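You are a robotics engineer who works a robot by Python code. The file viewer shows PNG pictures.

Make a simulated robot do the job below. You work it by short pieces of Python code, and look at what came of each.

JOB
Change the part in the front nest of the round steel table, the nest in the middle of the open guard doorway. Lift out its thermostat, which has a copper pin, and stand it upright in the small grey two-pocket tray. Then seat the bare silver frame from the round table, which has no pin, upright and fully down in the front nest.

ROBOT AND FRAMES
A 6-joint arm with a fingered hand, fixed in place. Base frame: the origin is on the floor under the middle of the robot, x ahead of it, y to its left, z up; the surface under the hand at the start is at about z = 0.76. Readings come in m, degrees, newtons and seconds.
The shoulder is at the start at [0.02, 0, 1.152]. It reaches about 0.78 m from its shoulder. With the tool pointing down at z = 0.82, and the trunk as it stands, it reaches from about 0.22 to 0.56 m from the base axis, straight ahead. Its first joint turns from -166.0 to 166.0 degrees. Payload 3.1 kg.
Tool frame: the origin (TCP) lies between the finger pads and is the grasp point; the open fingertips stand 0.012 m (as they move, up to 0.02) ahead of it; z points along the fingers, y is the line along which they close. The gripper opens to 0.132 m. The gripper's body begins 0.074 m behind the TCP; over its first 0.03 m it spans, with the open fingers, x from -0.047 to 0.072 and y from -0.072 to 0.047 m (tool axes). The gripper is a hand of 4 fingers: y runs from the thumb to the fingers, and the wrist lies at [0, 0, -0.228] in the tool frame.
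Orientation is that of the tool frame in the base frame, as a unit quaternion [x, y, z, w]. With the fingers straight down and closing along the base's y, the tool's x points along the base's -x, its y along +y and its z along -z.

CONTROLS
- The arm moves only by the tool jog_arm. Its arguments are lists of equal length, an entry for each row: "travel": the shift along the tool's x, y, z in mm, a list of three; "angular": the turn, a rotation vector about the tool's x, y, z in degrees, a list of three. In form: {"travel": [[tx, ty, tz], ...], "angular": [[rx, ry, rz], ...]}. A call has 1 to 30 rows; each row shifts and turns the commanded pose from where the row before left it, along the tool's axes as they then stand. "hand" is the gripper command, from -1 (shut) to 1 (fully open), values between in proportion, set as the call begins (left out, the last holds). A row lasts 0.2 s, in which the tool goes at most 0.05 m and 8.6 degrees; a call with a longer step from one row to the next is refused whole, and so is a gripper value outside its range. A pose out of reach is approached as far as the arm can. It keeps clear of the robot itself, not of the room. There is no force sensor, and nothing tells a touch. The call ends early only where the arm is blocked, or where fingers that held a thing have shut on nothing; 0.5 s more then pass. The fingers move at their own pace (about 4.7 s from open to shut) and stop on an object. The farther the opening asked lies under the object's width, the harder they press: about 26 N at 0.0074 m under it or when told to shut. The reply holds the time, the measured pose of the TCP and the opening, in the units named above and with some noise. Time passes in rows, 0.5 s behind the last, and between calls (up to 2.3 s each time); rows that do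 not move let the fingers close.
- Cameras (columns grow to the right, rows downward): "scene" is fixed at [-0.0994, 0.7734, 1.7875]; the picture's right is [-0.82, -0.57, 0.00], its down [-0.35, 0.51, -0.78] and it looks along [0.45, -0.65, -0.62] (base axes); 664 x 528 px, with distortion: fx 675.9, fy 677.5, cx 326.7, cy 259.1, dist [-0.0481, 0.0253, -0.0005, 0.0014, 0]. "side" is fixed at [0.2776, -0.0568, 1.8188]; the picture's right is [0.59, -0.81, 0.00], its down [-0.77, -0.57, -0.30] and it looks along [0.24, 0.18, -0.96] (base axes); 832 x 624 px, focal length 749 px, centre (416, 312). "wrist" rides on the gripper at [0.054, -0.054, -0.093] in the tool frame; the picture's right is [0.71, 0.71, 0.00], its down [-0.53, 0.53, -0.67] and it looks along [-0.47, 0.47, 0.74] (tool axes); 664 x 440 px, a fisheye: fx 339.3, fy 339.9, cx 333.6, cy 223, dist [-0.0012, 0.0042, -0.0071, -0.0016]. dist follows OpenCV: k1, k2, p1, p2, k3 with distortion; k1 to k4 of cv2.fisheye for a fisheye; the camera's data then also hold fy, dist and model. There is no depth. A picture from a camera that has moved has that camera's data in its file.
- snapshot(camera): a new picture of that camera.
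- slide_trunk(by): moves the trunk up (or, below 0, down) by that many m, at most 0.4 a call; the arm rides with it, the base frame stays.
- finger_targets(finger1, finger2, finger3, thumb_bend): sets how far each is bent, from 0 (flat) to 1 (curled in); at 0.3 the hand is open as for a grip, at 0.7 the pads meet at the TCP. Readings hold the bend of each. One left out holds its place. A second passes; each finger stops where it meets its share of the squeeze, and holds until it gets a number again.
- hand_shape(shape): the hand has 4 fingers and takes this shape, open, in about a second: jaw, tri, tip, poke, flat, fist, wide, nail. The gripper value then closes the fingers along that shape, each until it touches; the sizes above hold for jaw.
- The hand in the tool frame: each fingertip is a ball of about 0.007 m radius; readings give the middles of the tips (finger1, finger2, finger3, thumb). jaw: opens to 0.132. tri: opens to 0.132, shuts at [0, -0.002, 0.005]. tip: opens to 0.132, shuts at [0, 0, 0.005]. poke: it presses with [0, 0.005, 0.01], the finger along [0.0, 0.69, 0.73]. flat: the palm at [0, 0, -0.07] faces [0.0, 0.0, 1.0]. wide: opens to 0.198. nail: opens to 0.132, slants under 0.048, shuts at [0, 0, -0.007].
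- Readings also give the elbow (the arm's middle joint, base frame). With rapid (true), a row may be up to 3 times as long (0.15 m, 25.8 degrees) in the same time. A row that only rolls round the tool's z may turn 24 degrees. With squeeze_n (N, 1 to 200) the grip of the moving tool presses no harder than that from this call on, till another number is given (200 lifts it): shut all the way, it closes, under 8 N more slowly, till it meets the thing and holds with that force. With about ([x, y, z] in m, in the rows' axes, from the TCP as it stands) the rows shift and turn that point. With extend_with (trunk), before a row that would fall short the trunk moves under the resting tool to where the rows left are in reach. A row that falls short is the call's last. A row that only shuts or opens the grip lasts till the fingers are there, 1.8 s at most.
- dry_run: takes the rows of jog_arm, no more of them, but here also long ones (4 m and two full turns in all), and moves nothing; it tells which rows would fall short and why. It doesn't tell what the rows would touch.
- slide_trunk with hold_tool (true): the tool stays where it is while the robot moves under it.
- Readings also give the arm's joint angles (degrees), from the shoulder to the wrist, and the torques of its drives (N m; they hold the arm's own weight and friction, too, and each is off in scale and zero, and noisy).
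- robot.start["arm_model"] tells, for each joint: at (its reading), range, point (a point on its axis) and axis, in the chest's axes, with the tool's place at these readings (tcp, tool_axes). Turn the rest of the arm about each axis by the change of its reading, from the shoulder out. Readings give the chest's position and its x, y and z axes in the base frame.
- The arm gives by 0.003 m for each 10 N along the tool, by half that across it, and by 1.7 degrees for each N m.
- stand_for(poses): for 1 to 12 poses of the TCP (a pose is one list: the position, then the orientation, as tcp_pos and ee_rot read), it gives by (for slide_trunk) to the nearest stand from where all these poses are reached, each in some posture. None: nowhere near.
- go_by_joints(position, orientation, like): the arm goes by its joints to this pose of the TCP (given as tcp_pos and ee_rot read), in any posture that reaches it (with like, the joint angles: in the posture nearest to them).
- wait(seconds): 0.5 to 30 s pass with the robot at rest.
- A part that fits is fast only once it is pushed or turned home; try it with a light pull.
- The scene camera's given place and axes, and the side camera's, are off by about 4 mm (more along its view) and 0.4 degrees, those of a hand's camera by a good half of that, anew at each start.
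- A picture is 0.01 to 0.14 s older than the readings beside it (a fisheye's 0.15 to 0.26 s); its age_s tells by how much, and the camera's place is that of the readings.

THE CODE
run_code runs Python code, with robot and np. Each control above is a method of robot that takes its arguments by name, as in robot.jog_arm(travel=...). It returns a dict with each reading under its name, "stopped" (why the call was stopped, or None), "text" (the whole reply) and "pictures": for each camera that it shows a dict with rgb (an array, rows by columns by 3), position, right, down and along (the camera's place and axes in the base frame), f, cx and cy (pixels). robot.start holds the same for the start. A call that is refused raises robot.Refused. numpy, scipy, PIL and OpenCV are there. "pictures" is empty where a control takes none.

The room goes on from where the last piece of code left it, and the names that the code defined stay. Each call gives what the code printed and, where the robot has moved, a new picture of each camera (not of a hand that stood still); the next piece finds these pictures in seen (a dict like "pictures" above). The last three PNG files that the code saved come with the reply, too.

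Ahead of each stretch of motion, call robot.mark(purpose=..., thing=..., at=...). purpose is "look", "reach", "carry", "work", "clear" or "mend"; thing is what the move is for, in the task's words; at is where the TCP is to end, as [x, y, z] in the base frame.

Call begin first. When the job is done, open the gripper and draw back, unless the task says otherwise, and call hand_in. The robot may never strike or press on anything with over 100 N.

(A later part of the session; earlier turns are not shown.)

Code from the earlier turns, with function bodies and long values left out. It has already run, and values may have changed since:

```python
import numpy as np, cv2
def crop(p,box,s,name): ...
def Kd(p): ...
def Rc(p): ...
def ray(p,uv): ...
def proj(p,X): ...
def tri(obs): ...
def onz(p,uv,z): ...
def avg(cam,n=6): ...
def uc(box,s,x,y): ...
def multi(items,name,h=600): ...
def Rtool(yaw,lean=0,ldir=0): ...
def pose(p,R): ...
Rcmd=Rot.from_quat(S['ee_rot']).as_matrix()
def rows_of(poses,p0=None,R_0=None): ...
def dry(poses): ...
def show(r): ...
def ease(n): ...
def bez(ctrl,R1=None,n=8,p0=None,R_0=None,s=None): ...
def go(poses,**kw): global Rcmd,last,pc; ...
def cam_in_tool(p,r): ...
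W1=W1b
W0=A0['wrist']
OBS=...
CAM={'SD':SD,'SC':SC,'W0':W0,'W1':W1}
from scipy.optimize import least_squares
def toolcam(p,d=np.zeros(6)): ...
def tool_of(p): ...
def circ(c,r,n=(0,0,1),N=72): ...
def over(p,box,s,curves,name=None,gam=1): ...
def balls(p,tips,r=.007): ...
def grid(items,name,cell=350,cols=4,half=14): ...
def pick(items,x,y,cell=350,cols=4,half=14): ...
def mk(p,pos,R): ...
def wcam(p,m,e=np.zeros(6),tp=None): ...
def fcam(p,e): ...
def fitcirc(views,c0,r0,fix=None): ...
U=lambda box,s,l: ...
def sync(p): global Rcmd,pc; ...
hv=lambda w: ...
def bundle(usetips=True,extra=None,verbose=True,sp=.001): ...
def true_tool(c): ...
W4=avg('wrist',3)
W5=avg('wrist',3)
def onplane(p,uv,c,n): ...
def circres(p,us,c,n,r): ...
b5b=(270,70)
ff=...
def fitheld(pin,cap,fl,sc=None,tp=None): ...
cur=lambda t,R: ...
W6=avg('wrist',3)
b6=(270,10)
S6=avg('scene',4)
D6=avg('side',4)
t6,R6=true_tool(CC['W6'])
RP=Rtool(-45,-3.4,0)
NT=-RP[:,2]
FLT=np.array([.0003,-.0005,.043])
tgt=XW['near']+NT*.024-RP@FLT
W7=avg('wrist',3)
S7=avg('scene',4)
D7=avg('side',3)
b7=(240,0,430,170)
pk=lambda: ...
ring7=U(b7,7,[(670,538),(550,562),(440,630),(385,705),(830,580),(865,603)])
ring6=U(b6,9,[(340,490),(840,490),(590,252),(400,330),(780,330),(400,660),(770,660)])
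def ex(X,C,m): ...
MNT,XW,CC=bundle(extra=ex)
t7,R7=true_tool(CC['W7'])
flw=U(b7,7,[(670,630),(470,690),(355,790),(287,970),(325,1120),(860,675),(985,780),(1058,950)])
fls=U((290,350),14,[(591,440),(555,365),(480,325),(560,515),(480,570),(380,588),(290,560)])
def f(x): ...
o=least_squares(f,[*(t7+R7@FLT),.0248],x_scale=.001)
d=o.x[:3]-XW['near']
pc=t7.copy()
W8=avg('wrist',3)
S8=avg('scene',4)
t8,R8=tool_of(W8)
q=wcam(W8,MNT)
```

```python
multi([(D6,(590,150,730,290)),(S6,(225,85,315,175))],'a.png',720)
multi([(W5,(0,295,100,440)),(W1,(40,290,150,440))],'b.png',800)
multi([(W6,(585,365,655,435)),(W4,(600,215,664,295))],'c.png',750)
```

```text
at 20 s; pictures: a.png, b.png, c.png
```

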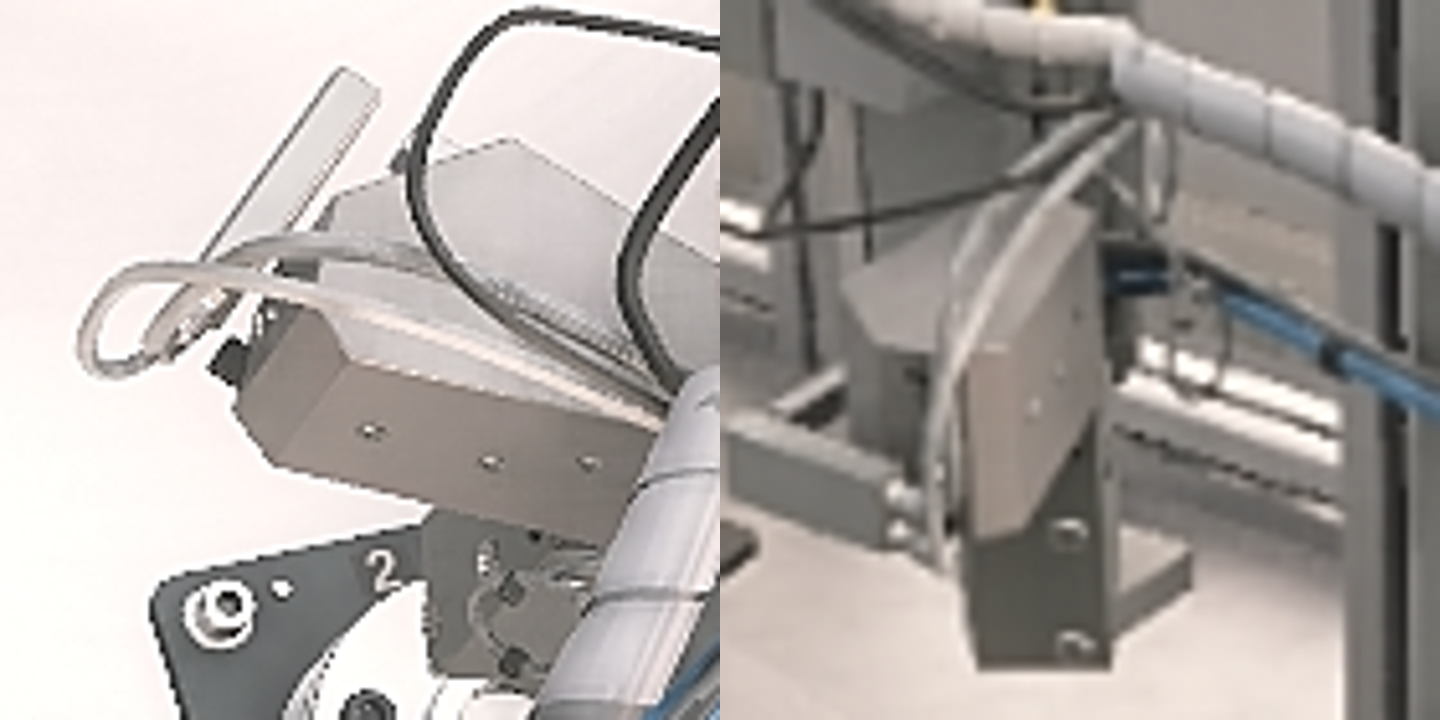

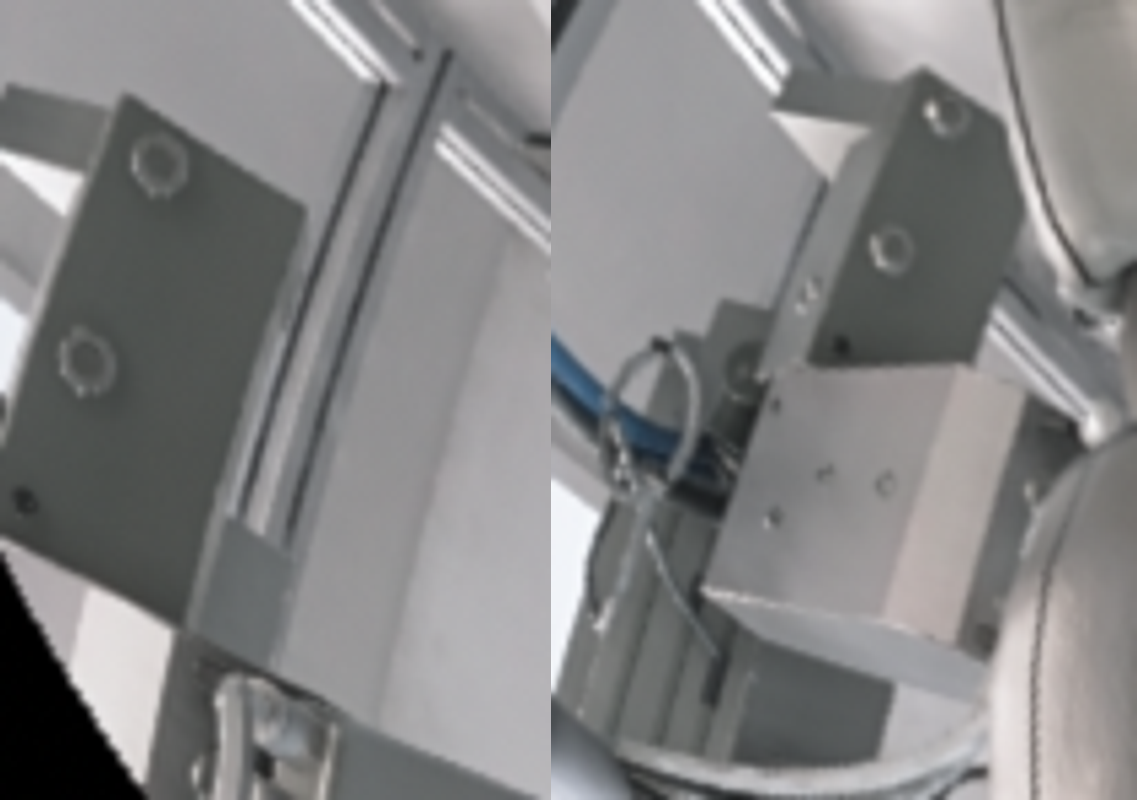

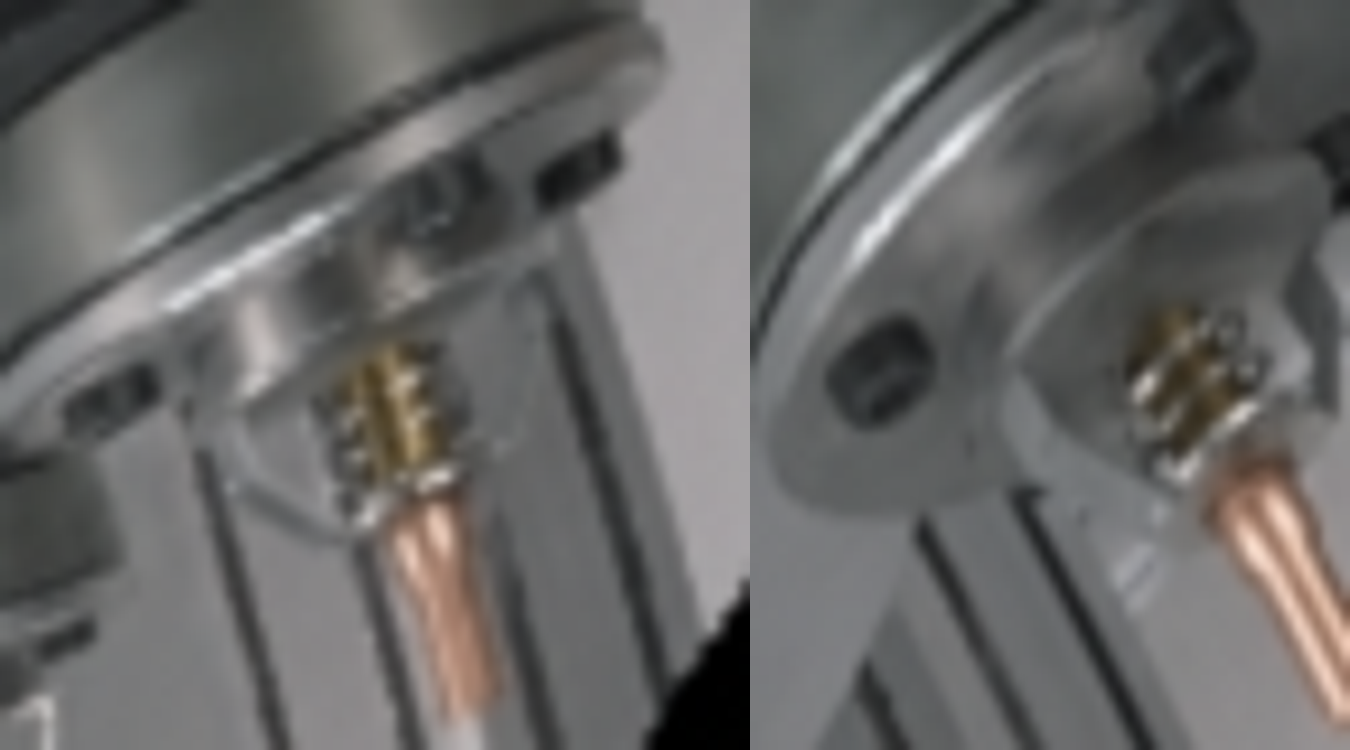

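```python
sd=lambda x,y:(CC['SD'],uc((590,150),720/140,x,y));sc=lambda x,y:(CC['SC'],uc((225,85),8,x-720,y))
w1=lambda x,y:(CC['W1'],uc((40,290),800/150,x-551,y));w5=lambda x,y:(CC['W5'],uc((0,295),800/145,x,y))
print('top corner',tri([sd(352,363),sc(1002,347),w1(884,625)]))
print('top corner2',tri([sd(315,308),sc(968,348),w1(955,645)]))
print('low corner2',tri([sd(233,405),sc(975,537),w1(1022,385)]))
print('plate low',tri([sc(978,668),w5(306,208)]),tri([sc(1112,668),w5(125,93),w1(922,66)]))
print('hose',tri([sd(100,370),sc(940,570)]))
print('fitting',tri([sd(185,335),sc(900,495)]))
RF=Rtool(-45,10,1);FT=XW['ftop'];GF=np.array([FT[0],FT[1],.9845])-RF[:,2]*.005
print(GF,'palm',GF-RF[:,2]*.09,'wrist',GF-RF[:,2]*.228)
```

```text
top corner (array([ 0.626 , -0.0683,  1.2145]), [1.9, 1.6, 1.1])
top corner2 (array([ 0.6302, -0.0585,  1.2152]), [1.2, 1.4, 1.7])
low corner2 (array([ 0.6305, -0.0576,  1.1682]), [0.5, 0.4, 0.8])
plate low (array([ 0.671 , -0.1011,  1.0984]), [0.1, 0.1]) (array([ 0.6433, -0.119 ,  1.0987]), [0.3, 0.1, 0.3])
hose (array([ 0.6202, -0.0339,  1.174 ]), [0.9, 0.9])
fitting (array([ 0.6335, -0.0415,  1.1837]), [4.3, 4.3])
[0.5994 0.0101 0.9894] palm [0.5838 0.0098 1.0781] wrist [0.5598 0.0094 1.214 ]
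at 20 s; pictures: none, as the robot has not moved
```

```python
robot.mark(purpose='clear',thing='thermostat in the two-pocket tray',at=pc.tolist())
r=go([(pc,Rcmd)],hand=hv(.042))
if r['opening']>.03 and not r['stopped']:
    robot.mark(purpose='reach',thing='bare silver frame',at=GF.tolist())
    pre=GF-RF[:,2]*.04
    path=bez([[.409,.075,1.0],[.42,.04,1.12],[.565,.01,1.08],pre],RF,16)
    tx=dry(path+[(GF,RF)]);print(tx)
    if tx.startswith('every'):
        r9=go(path)
        W9=avg('wrist',3);S9=avg('scene',4);D9=avg('side',3);t9,R9=tool_of(W9);print(t9)
        fr=lambda:[circ(FT,.0117),circ(FT-[0,0,.021],.025)]
        over(wcam(W9,MNT),(240,50,440,250),5,fr(),'a.png')
        multi([(S9,(260,340,355,425)),(D9,(345,335,460,455))],'b.png',700)
```

```text
stopped None | tcp [0.4024, 0.0733, 0.8243] cmd [0.4028 0.0752 0.8244] | rot err [ 0.17  0.   -0.08] | open 0.0426
 tips [[0.0278, 0.0001, 0.0061], [-0.0002, 0.0282, 0.0057], [-0.0282, 0.0005, 0.0047], [0.0, -0.0278, 0.0048]] 
 q [-10.4, 74.5, 0.0, 84.8, 2.0, 24.0, -36.4] tq [-0.1, -16.74, -0.43, -0.99, -0.03, -0.06, 0.01] chest [0.0015, 0.0014, 1.2513]
every row is in reach
fingertips at the last pose, as now bent (base frame): [[0.581, 0.029, 0.98], [0.62, 0.029, 0.987], [0.619, -0.011, 0.988], [0.58, -0.011, 0.981]]
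stopped None | tcp [0.5922, 0.008, 1.028] cmd [0.5925 0.01   1.0288] | rot err [0.04 0.35 0.06] | open 0.0412
 tips [[0.0278, 0.0001, 0.0061], [-0.0002, 0.0282, 0.0057], [-0.0282, 0.0005, 0.0047], [0.0, -0.0278, 0.0048]] 
 q [-0.7, 68.6, 0.0, 42.9, 0.1, 58.7, -44.3] tq [-0.3, -19.98, -0.65, -3.02, -0.08, -0.22, 0.09] chest [0.0018, 0.0012, 1.2513]
[0.5927 0.0093 1.0279]
at 25 s; pictures: scene, wrist, side, a.png, b.png
```

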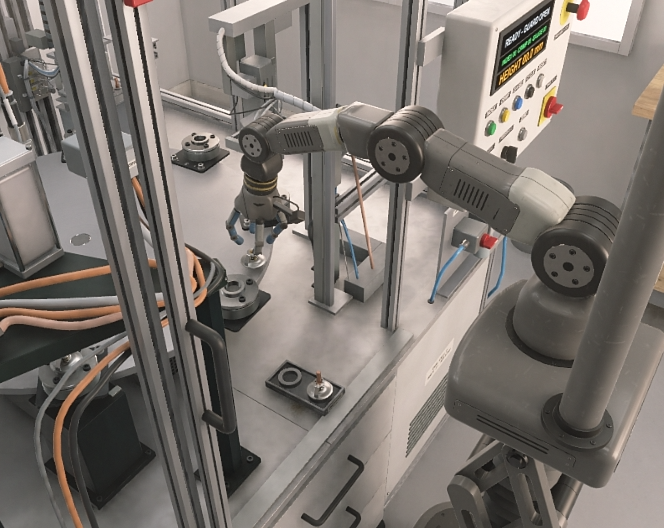

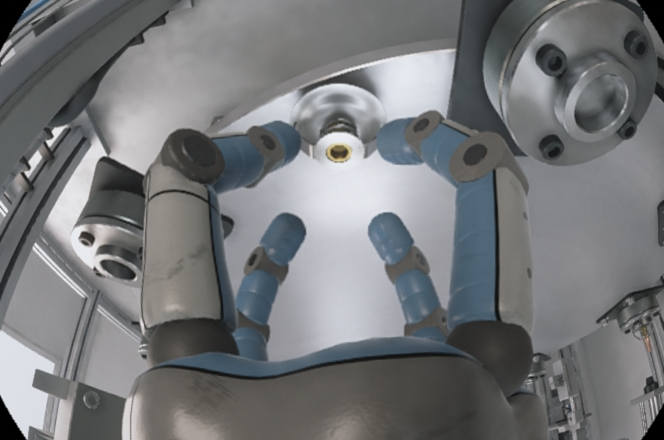

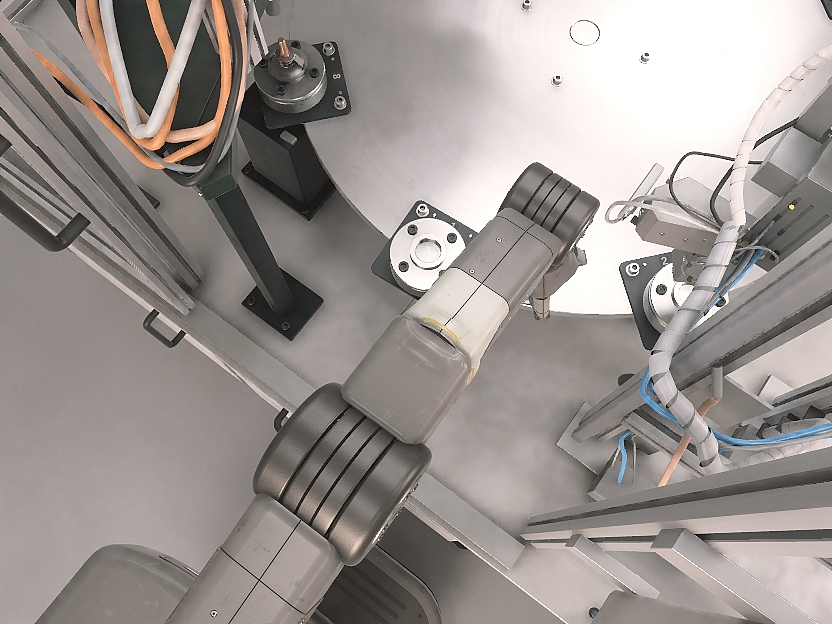

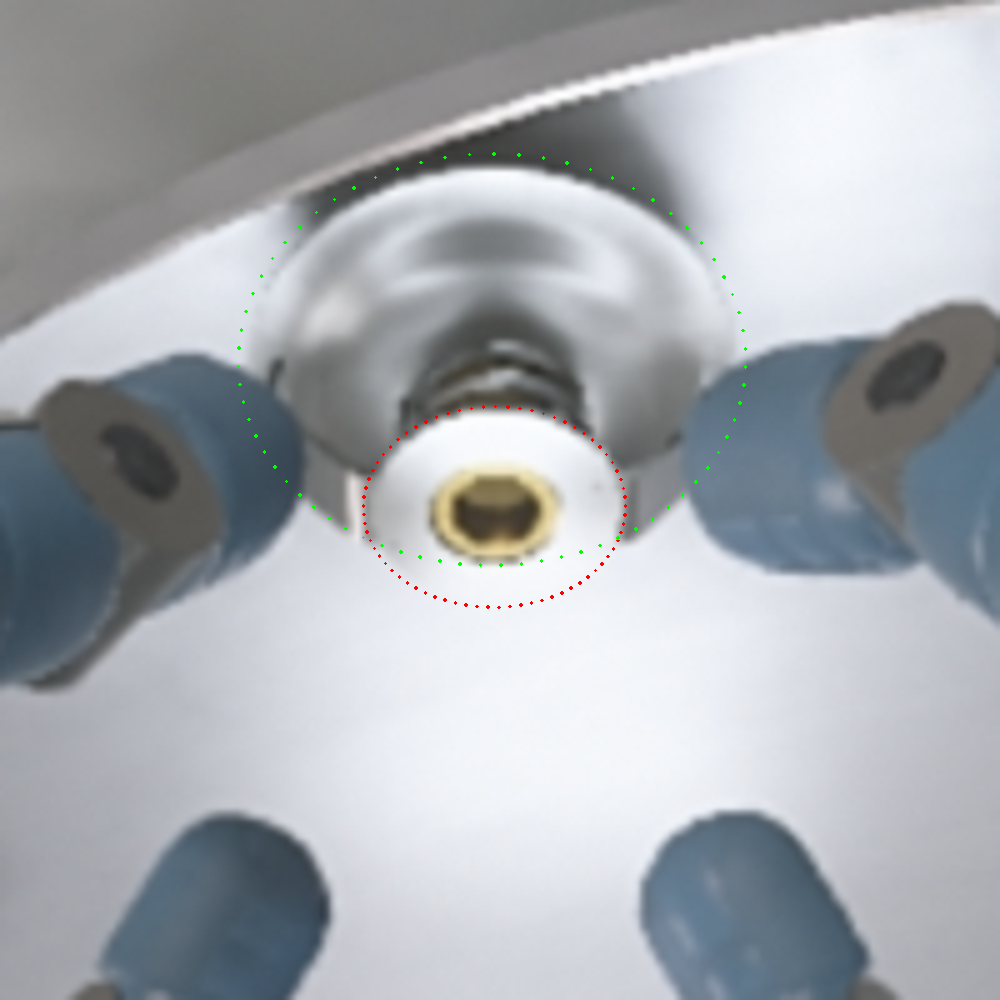

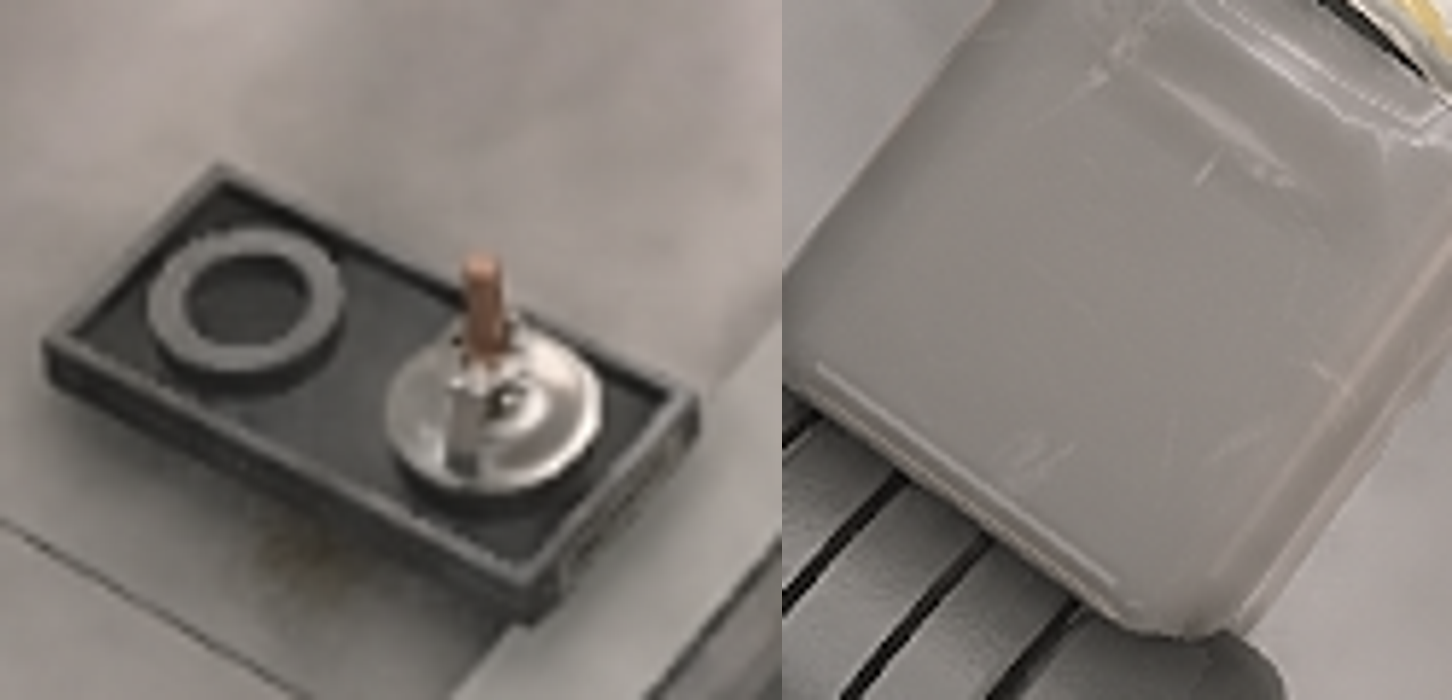

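```python
CAM['W9']=W9;b9=(240,50)
OBS['ftop']['W9']=uc(b9,5,495,513)
items=[(k+' W9',W9,proj(wcam(W9,MNT),XW[k])[0]) for k in('b1','b2','b3','b4')]
grid(items,'a.png');crop(W9,(500,10,664,174),7,'b.png')
```

```text
at 25 s; pictures: a.png, b.png
```

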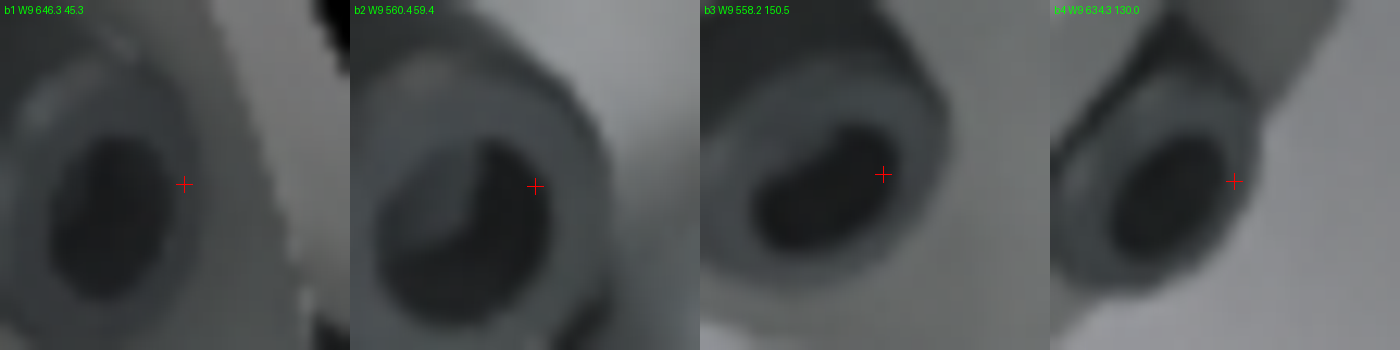

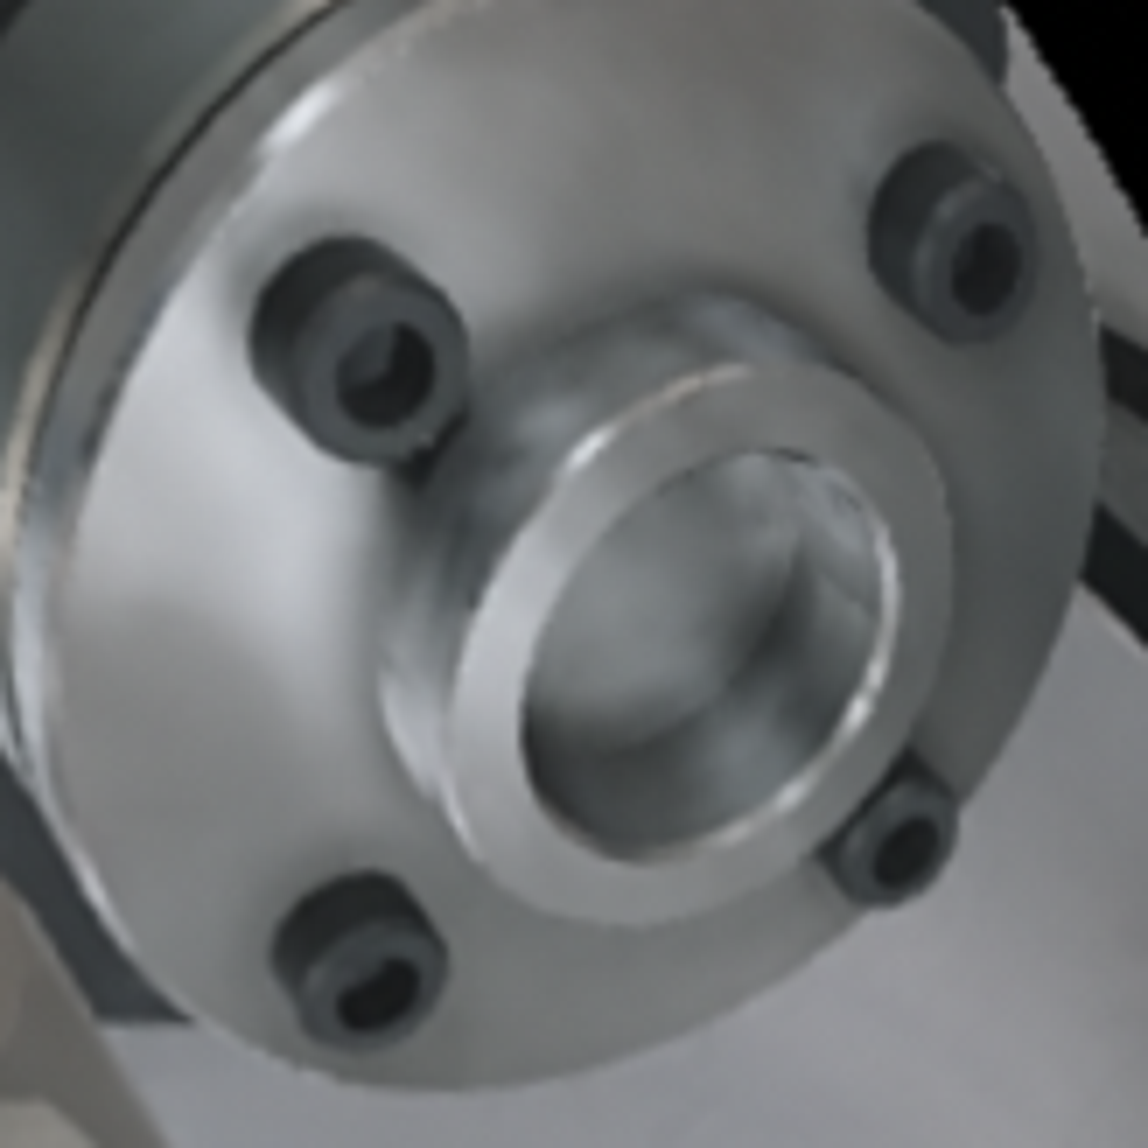

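```python
for xy in[(111,217),(463,234),(824,187),(1169,197)]: pick(items,*xy)
MNT,XW,CC=bundle(extra=ex);TC=toolcam(W0,MNT)
for k in('ftop','b1','b2','b3','b4'): print(k,{c:(proj(CC[c],XW[k])[0]-u).round(1).tolist() for c,u in OBS[k].items()})
t9,R9=true_tool(CC['W9']);print('tool',t9)
NEST=np.mean([XW['b%d'%i] for i in(1,2,3,4)],0)[:2];FT=XW['ftop']
bore9=U((500,10),7,[(521,720),(560,585),(650,490),(760,450),(850,485),(897,600),(860,722),(780,812),(650,863),(560,825)])
bore5=U(b5b,10,[(385,260),(430,185),(520,115),(660,82),(790,115),(880,180),(930,250)])
print('bore',fitcirc([(CC['W9'],bore9),(CC['W5'],bore5)],[*NEST,1.007],.015))
print('floor',fitcirc([(CC['W9'],U((500,10),7,[(570,742),(640,745),(720,700),(775,625),(800,540)]))],[*NEST,.997],.015,NEST))
fl9=U(b9,5,[(490,166),(380,187),(300,240),(600,186),(680,240)])
print('flange',fitcirc([(CC['W9'],fl9),(CC['W4'],ff[0][1]),(CC['W5'],ff[1][1])],[.6,.01,.97],.025))
print('spring r',[np.linalg.norm(onz(CC['W9'],u,.982)[1]-FT[1]) for u in U(b9,5,[(400,415),(587,410)])])
```

```text
cost 52.50340997065039 dof 212 mount [-2.2969  0.6936 -2.817 ] [ 0.0607 -0.1124 -0.0124] sd [0.5502 0.5886 1.1301] tips [ 0.8535 -0.0244  0.0074 -0.2761  0.5255  0.5147]
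  SD [ 2.9 -2.7 -4.4] [-0.05 -0.2   0.08]
  SC [-1.2  2.4  4.8] [ 0.11  0.17 -0.02]
  W0 [ 0.6 -0.6  0.5] [-0.08 -0.1  -0.06]
  W1 [ 1.7  1.2 -0.3] [-0.04  0.02  0.02]
  W2 [ 0.8 -0.3  1.4] [-0.01 -0.05  0.02]
  W3 [ 0.1 -0.4 -0.7] [ 0.04 -0.02  0.03]
  W4 [ 0.5  0.2 -1. ] [0.03 0.05 0.03]
  W5 [-1.3  0.4 -1.4] [ 0.09 -0.   -0.05]
  W6 [-0.  -0.  -0.6] [-0.    0.01  0.02]
  W7 [-0.9 -0.2  0.5] [ 0.01  0.02 -0.04]
  W9 [-2.1 -0.2  2. ] [-0.03 -0.01  0.07]
  pin [0.5529 0.1222 1.0564] [1.1 0.5 1.4]
  cap [0.5529 0.1221 1.0292] [1.1 0.5 1.5]
  ftop [0.601  0.01   0.9913] [1.2 0.6 1.5]
  far [0.4712 0.075  0.7778] [1.2 0.7 2.5]
  near [0.3996 0.075  0.7824] [1.1 0.6 2.4]
 nest [0.5529 0.1222 1.0031]
ftop {'SD': [0.0, -0.4], 'SC': [-0.0, 0.1], 'W0': [0.4, 0.1], 'W1': [-0.1, -0.5], 'W4': [0.0, -0.2], 'W5': [-0.2, -0.1], 'W9': [-0.1, 0.3]}
b1 {'SD': [-0.2, 0.1], 'SC': [0.0, -0.2], 'W0': [-0.3, 0.4], 'W1': [0.2, 0.3], 'W2': [0.1, -0.2], 'W3': [-0.3, 0.2], 'W4': [-0.2, -0.2], 'W5': [0.2, -0.5], 'W9': [0.1, 0.1]}
b2 {'SD': [0.1, 0.4], 'SC': [-0.1, -0.1], 'W0': [-0.1, -0.3], 'W1': [-0.0, 0.5], 'W2': [0.1, 0.0], 'W3': [-0.1, -0.5], 'W4': [0.2, 0.6], 'W5': [0.0, 0.3], 'W9': [0.1, -0.4]}
b3 {'SD': [-0.0, -0.3], 'W1': [0.1, 0.1], 'W2': [0.4, 0.2], 'W3': [0.0, -0.4], 'W9': [-0.1, 0.0]}
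b4 {'SD': [-0.1, 0.1], 'W0': [-0.2, 0.1], 'W1': [0.2, 0.2], 'W2': [0.0, -0.0], 'W5': [-0.5, 0.3], 'W9': [-0.0, -0.1]}
tool [0.5906 0.0091 1.0299]
bore (array([0.5531, 0.1222, 1.006 , 0.0155]), np.float64(0.44651025903292946))
floor (array([0.5529, 5.8556, 0.9978, 0.0127]), np.float64(0.43701710258005))
flange (array([0.6011, 0.0098, 0.971 , 0.025 ]), np.float64(1.0229294991410538))
spring r [np.float64(0.008857538753828338), np.float64(0.008691732654416875)]
at 25 s; pictures: none, as the robot has not moved
```

```python
pc=t9.copy()
GF=FT-[0,0,.008]-RF[:,2]*.005
robot.mark(purpose='reach',thing='bare silver frame',at=GF.tolist())
path=bez([GF+[-.002,0,.02],GF],RF,6);tx=dry(path);print(tx)
if tx.startswith('every'):
    r10=go(path)
    W10=avg('wrist',3);S10=avg('scene',4);t10,R10=tool_of(W10);print(t10)
    q=wcam(W10,MNT,tp=(pc,R10))
    over(q,(240,70,440,270),5,fr(),'a.png')
    items=[(k+' W10',W10,proj(q,XW[k])[0]) for k in('b1','b2','b3','ftop')];grid(items,'b.png')
    crop(S10,(215,215,295,295),12,'c.png')
```

```text
every row is in reach
fingertips at the last pose, as now bent (base frame): [[0.583, 0.03, 0.978], [0.622, 0.03, 0.985], [0.622, -0.01, 0.985], [0.583, -0.01, 0.978]]
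stopped None | tcp [0.6012, 0.0102, 0.988] cmd [0.6001 0.01   0.9883] | rot err [-0.03  0.13 -0.1 ] | open 0.0413
 tips [[0.0278, 0.0001, 0.0061], [-0.0002, 0.0282, 0.0057], [-0.0282, 0.0005, 0.0047], [0.0, -0.0278, 0.0048]] 
 q [-0.8, 78.2, 0.0, 32.0, 0.1, 60.0, -44.3] tq [-0.17, -16.73, -0.63, -2.72, -0.06, -0.18, 0.07] chest [0.0011, 0.0012, 1.2513]
[0.602  0.0087 0.9885]
at 26 s; pictures: scene, wrist, side, a.png, b.png, c.png
```

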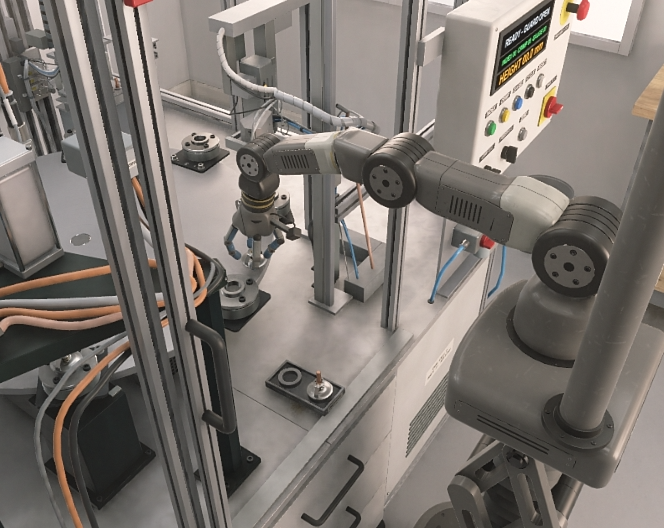

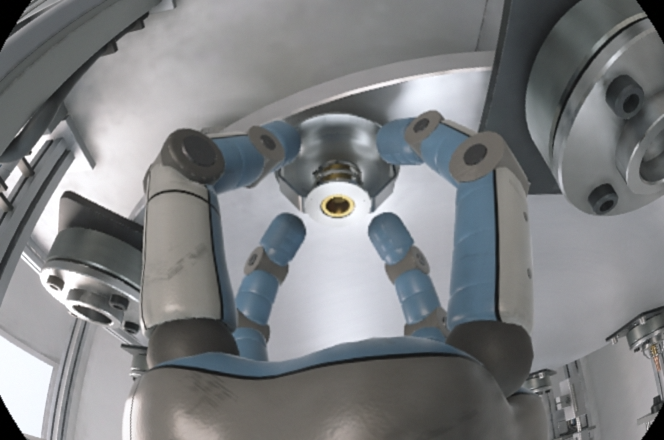

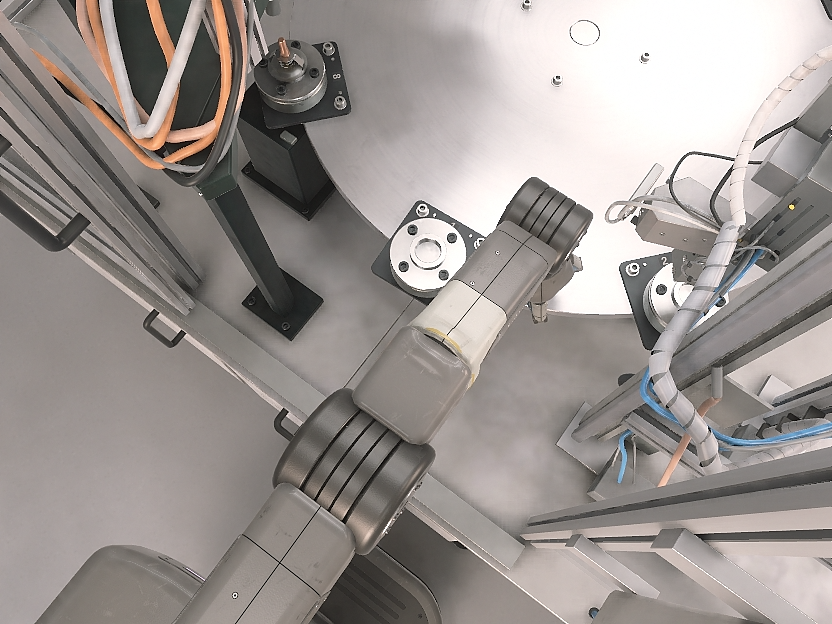

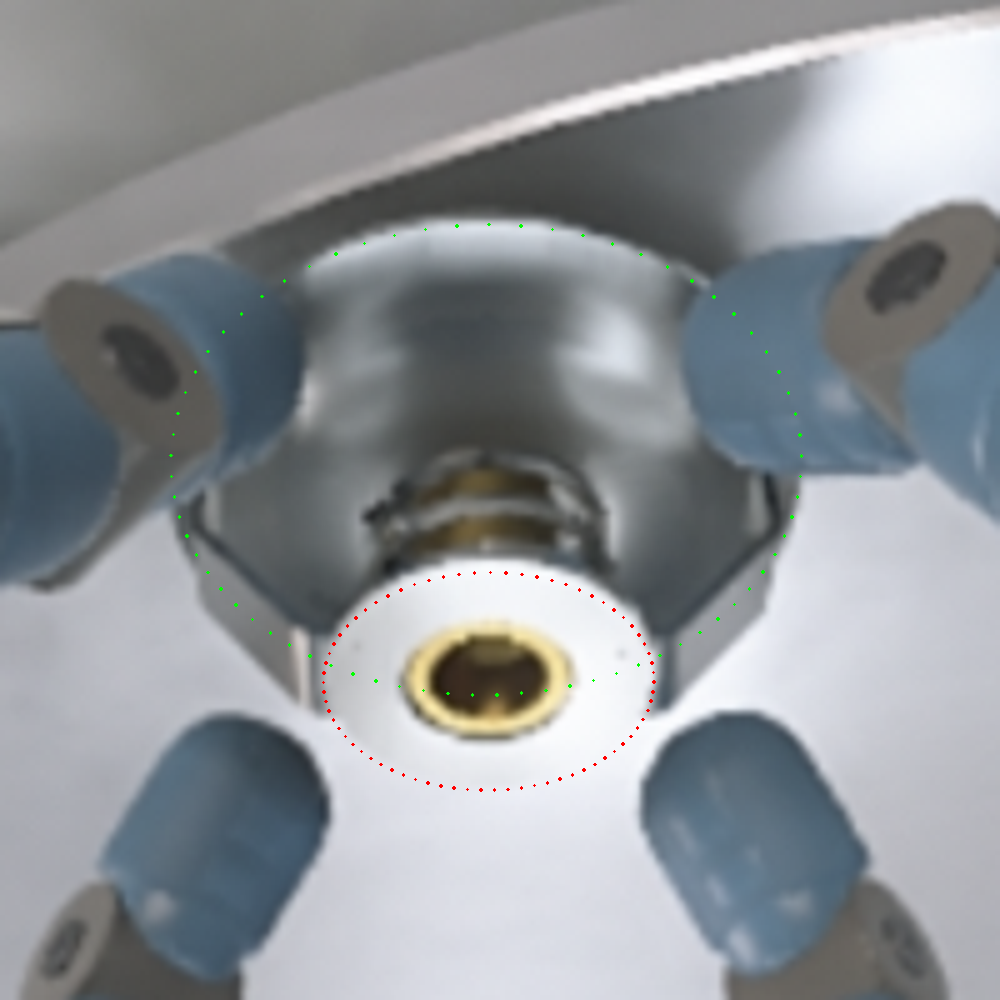

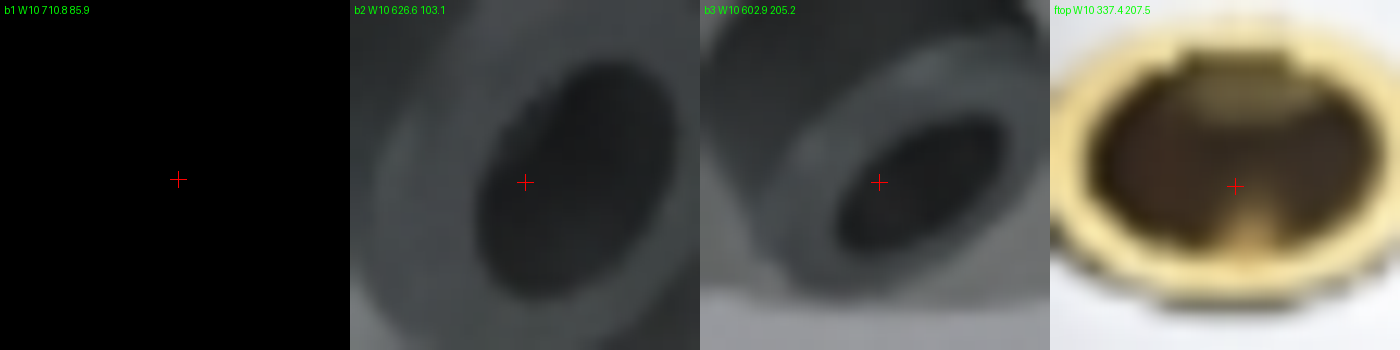

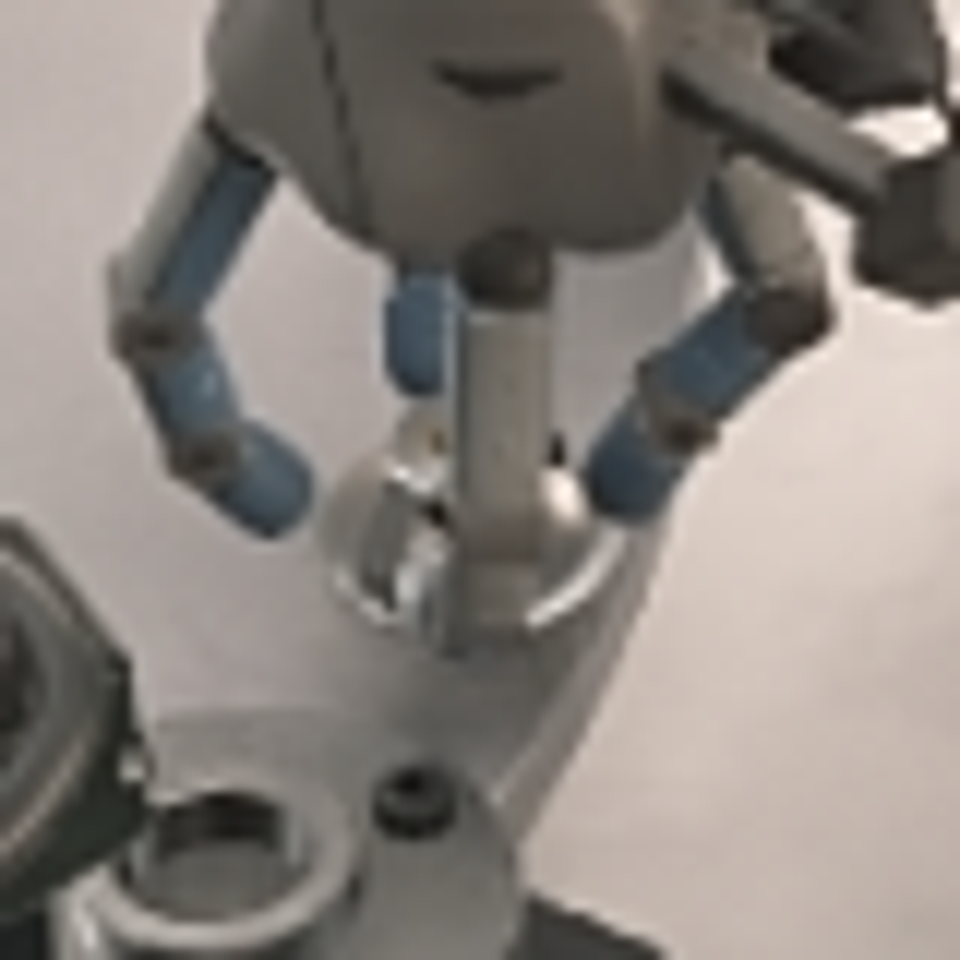

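```python
def locate(p,obs,t0=None):
    tp=(tool_of(p)[0] if t0 is None else t0,tool_of(p)[1])
    def f(e): return np.r_[((proj(wcam(p,MNT,e,tp),[XW[k] for k in obs])-np.array(list(obs.values())))/.4).ravel(),e[:3]/.002,e[3:]/np.radians(.12)]
    o=least_squares(f,np.zeros(6),x_scale=.001);print('locate res',o.fun.round(1));return wcam(p,MNT,o.x,tp)
def picks(items,xys,cell=350,cols=4,half=14):
    d={}
    for x,y in xys:
        i=int(y//cell)*cols+int(x//cell);lab,p,uv=items[i];s=cell/(2*half)
        d[lab.split()[0]]=uc((int(round(uv[0]))-half,int(round(uv[1]))-half),s,x%cell,y%cell)
    return d
C10=locate(W10,picks(items,[(575,181),(921,183),(1234,161)]));t10,R10=true_tool(C10)
d=GF-t10;print('off',d*1000)
pc=t10.copy()
if np.abs(d).max()<.0025:
    r11=go([(pc,Rcmd)],hand=-1,squeeze_n=15)
    W11=avg('wrist',3);S11=avg('scene',4)
    crop(W11,(240,70,440,270),5,'a.png');crop(S11,(215,215,295,295),12,'c.png')
```

```text
locate res [ 0.4 -1.9 -1.4  0.4  1.   1.8 -0.2  0.6 -0.5 -1.6 -1.3  1.5]
off [-1.4803  0.0888  0.6583]
stopped None | tcp [0.6012, 0.0086, 0.9874] cmd [0.6016 0.0099 0.9876] | rot err [-0.09  0.28 -0.11] | open 0.0301
 tips [[0.0276, 0.0006, 0.006], [-0.0003, 0.0121, 0.0043], [-0.0104, 0.0, 0.0043], [0.0, -0.025, 0.0046]] 
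 q [-0.8, 78.6, 0.0, 31.1, 0.1, 60.4, -44.3] tq [-0.38, -18.0, -0.33, -2.44, 0.0, -0.25, 0.04] chest [0.0012, 0.0012, 1.2513]
at 28 s; pictures: scene, wrist, side, a.png, c.png
```

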